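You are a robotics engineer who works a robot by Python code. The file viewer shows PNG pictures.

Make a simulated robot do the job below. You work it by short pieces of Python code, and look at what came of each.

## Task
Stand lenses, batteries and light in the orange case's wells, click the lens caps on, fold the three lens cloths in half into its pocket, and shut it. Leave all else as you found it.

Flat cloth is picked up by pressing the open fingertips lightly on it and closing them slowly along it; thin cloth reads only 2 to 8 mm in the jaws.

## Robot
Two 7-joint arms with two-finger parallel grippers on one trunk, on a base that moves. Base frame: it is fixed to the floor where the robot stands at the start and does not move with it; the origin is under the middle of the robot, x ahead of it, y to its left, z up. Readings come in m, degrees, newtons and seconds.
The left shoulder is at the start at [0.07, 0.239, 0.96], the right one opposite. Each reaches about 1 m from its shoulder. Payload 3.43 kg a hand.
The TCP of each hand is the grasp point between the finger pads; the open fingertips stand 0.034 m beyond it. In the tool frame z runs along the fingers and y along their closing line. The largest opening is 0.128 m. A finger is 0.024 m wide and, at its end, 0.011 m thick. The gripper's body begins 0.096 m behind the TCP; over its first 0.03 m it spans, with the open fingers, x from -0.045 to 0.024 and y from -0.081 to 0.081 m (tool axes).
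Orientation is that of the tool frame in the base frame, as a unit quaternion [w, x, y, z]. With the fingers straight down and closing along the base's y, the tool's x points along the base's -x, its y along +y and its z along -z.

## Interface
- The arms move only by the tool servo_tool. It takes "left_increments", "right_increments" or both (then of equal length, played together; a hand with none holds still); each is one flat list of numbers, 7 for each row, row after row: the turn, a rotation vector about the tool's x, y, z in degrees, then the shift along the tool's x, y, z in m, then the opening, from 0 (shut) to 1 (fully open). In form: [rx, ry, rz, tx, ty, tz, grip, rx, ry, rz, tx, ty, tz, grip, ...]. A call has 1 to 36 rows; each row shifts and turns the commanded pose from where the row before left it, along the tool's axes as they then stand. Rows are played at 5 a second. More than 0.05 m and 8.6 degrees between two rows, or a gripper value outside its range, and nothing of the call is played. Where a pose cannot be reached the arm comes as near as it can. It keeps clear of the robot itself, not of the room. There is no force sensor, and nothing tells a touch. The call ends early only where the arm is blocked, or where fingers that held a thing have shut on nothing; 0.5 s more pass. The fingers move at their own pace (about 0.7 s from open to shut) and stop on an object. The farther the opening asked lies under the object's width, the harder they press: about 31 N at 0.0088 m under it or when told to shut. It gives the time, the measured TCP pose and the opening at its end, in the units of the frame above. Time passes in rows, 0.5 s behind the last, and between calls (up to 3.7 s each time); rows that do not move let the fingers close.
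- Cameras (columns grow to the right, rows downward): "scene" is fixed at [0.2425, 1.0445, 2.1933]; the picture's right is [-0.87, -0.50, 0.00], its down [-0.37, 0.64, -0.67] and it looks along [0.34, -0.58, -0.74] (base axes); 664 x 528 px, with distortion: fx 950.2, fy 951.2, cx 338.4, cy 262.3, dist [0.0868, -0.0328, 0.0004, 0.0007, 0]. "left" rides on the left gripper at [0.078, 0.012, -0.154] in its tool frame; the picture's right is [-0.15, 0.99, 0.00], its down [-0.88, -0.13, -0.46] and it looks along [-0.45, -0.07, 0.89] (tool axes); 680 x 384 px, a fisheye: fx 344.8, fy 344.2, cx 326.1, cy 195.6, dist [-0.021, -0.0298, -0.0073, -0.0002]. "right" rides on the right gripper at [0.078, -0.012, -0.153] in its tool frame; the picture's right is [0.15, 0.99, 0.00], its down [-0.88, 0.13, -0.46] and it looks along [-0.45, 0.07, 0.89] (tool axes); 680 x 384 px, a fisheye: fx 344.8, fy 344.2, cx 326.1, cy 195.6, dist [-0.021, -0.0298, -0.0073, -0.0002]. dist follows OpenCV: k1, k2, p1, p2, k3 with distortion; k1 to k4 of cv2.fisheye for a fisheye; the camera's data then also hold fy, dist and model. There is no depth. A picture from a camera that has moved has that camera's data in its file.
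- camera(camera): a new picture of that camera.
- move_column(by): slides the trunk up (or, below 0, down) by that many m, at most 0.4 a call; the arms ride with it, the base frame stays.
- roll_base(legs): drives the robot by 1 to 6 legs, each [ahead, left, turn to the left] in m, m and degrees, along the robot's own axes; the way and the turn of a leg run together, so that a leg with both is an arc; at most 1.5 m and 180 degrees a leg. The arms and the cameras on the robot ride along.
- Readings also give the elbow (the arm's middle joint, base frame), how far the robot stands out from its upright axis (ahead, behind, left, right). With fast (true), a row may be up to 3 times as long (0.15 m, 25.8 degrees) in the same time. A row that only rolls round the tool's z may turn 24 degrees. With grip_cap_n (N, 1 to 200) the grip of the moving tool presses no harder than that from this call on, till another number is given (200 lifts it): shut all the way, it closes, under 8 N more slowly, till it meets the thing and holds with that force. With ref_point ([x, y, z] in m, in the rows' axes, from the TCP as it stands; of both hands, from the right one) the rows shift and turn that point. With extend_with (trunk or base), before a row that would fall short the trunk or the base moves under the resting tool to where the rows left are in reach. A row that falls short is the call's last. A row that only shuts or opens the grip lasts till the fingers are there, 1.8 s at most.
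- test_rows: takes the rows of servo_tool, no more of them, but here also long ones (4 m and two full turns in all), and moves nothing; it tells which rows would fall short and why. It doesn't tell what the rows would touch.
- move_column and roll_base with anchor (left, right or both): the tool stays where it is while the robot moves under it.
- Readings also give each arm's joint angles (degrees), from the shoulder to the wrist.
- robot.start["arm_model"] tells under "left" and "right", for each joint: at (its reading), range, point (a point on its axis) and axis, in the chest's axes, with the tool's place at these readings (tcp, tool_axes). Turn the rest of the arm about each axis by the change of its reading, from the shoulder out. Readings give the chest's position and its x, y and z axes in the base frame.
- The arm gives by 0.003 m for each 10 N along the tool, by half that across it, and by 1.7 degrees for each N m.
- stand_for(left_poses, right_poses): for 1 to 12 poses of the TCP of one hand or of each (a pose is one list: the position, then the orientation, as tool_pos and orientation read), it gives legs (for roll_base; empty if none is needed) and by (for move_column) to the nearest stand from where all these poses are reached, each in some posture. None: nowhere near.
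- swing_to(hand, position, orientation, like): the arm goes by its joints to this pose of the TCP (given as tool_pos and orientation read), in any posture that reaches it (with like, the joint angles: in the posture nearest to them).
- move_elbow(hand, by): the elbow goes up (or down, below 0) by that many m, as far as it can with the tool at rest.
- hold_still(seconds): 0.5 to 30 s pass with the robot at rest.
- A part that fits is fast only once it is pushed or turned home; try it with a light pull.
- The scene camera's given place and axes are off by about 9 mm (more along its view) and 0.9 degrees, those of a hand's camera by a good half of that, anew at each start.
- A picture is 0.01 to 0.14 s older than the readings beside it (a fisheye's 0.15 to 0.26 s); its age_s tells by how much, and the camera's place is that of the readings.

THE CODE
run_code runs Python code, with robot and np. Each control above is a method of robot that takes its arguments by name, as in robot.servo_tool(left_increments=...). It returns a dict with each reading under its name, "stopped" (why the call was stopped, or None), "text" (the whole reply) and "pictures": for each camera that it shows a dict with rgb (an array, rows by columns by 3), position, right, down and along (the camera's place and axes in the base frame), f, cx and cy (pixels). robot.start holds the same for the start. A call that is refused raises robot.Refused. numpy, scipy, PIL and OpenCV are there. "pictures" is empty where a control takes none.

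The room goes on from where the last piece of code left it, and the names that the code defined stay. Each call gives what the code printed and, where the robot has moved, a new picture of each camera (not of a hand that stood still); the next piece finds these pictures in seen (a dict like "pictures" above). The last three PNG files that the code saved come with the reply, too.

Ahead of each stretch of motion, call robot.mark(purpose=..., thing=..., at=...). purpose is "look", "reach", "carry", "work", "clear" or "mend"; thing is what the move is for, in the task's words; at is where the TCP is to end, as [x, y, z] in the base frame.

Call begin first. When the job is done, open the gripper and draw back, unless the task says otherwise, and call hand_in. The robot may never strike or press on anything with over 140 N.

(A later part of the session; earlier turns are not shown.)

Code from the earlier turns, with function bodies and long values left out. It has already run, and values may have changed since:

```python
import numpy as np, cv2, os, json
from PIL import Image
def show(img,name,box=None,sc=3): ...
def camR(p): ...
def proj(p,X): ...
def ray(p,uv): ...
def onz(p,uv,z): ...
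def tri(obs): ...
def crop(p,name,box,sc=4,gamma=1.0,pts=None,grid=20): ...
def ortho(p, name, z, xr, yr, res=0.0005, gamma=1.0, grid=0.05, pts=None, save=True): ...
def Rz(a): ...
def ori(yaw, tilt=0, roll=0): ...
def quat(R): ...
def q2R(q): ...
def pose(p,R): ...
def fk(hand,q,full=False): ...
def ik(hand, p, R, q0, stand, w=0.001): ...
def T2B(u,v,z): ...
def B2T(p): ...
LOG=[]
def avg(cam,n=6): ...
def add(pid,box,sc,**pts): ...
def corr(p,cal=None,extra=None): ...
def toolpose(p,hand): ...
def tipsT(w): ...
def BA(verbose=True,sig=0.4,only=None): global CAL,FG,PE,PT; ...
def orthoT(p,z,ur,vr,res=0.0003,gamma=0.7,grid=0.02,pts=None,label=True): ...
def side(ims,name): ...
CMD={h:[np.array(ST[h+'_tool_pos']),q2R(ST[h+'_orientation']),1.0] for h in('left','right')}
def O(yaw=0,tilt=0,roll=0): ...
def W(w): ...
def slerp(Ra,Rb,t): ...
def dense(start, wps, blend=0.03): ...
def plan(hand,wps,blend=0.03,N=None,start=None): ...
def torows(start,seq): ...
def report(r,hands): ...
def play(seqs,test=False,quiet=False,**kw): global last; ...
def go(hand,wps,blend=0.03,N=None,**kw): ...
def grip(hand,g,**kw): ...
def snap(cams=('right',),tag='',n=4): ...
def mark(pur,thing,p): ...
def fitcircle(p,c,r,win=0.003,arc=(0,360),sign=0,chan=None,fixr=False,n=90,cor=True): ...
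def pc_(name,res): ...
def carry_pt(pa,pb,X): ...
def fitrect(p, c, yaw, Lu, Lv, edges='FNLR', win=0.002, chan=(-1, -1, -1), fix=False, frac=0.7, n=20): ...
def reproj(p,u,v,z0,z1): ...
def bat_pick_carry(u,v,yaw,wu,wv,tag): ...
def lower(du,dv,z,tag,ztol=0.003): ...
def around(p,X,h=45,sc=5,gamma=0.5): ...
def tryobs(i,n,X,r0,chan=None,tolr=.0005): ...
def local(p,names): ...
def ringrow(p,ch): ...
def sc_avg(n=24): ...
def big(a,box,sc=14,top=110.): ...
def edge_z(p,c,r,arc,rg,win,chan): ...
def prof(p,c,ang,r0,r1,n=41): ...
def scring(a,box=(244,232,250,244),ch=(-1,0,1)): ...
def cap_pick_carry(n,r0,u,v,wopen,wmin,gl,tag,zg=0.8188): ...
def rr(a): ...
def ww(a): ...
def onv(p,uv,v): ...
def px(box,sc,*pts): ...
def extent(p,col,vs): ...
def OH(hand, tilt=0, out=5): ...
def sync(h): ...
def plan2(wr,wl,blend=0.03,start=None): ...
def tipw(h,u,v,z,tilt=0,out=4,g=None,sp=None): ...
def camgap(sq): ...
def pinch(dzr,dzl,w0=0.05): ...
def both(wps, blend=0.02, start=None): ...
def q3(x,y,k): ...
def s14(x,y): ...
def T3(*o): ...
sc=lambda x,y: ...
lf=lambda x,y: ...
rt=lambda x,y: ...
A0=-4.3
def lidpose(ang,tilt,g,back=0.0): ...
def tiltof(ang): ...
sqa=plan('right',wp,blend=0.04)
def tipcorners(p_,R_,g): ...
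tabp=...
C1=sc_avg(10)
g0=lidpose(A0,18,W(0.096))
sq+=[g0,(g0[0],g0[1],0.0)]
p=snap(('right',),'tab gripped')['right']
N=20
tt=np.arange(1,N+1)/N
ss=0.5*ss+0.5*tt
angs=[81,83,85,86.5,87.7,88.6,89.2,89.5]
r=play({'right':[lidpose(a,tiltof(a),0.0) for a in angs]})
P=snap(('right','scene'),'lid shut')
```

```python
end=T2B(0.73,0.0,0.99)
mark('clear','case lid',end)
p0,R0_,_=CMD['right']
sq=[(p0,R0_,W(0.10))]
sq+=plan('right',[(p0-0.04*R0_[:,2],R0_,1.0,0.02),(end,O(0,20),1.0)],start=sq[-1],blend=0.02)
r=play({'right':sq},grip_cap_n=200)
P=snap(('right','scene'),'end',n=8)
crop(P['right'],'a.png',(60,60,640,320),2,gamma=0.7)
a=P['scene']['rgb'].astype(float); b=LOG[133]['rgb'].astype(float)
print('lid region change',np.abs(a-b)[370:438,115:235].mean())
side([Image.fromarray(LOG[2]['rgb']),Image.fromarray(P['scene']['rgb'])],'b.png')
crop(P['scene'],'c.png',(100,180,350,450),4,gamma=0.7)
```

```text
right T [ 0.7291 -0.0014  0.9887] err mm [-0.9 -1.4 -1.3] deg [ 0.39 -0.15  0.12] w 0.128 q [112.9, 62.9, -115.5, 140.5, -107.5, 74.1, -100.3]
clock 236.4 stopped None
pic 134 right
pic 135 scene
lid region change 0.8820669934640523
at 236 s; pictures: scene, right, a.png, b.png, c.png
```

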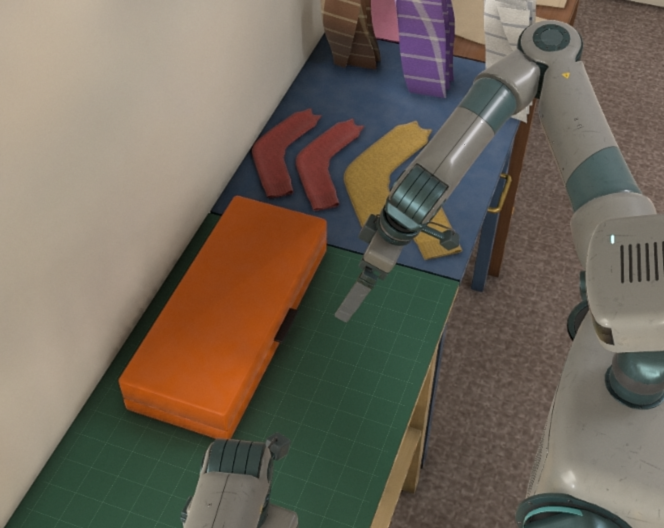

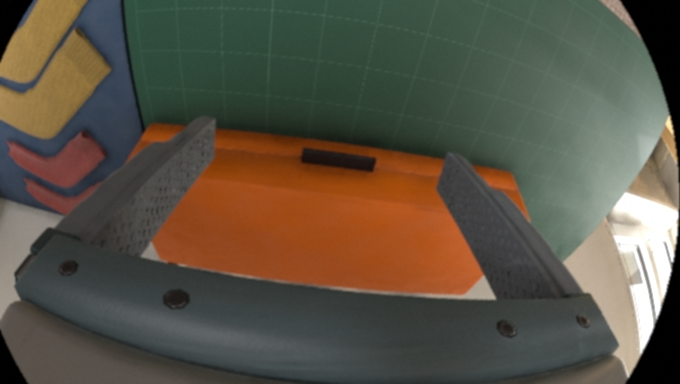

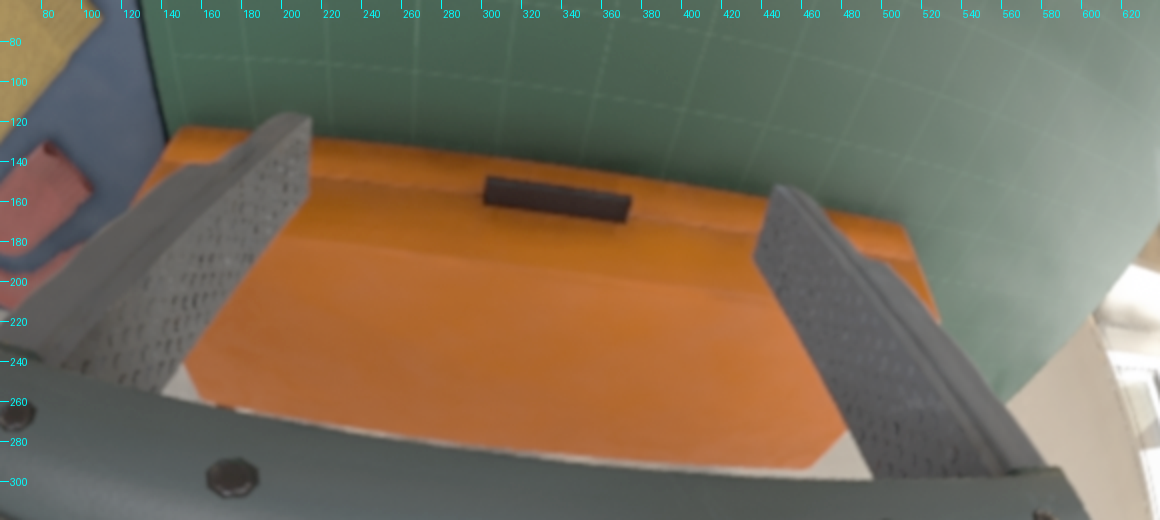

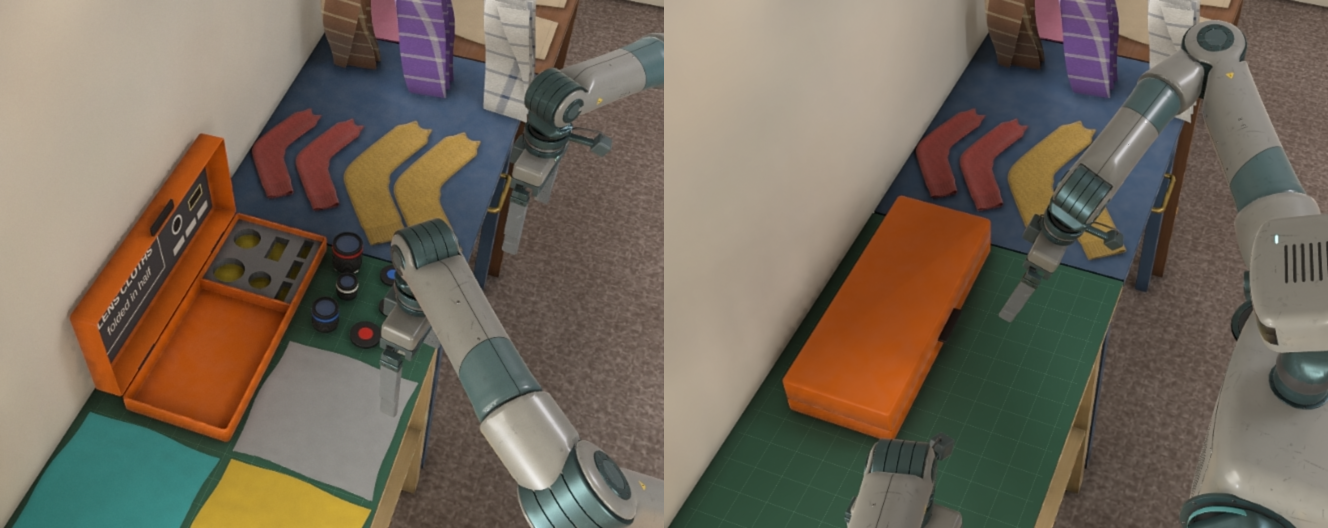

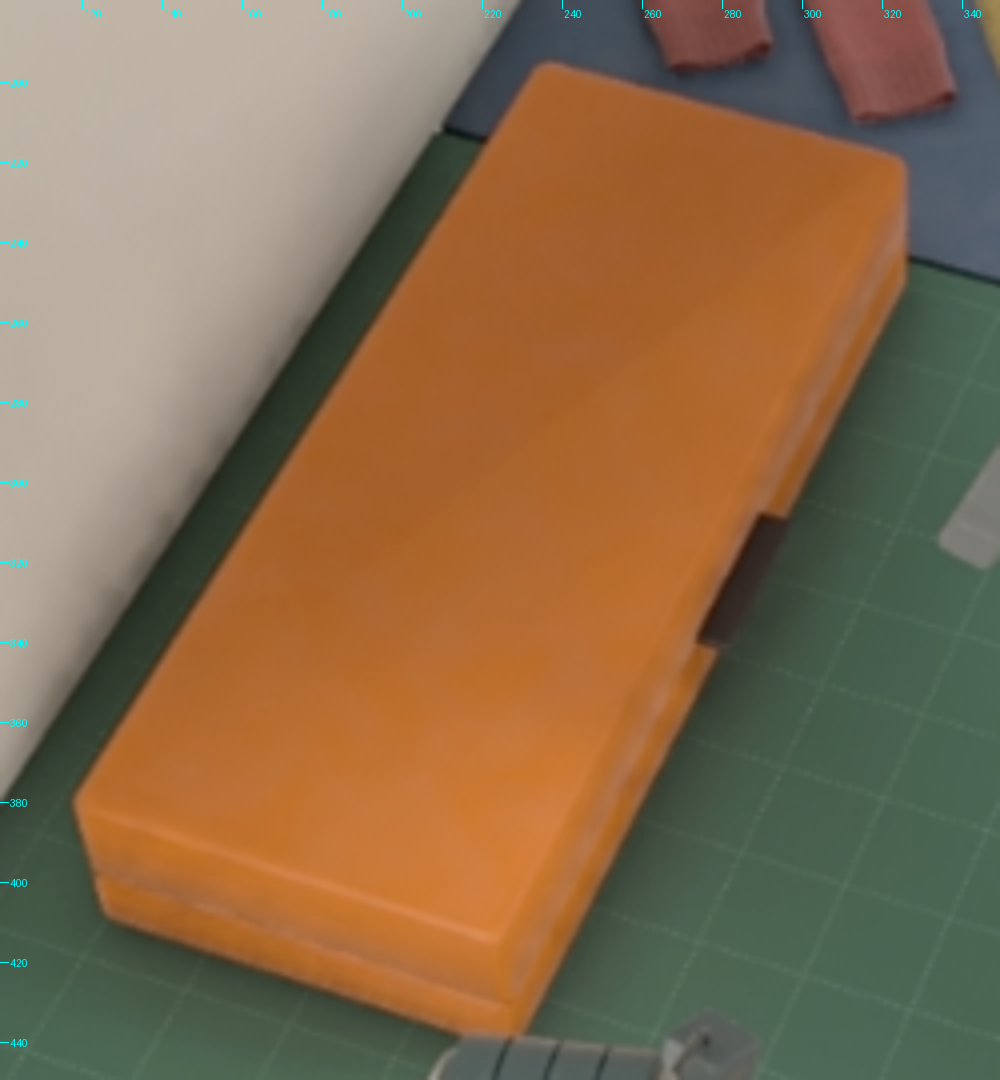

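Request:
hand_in()

```text
Handed in.
```

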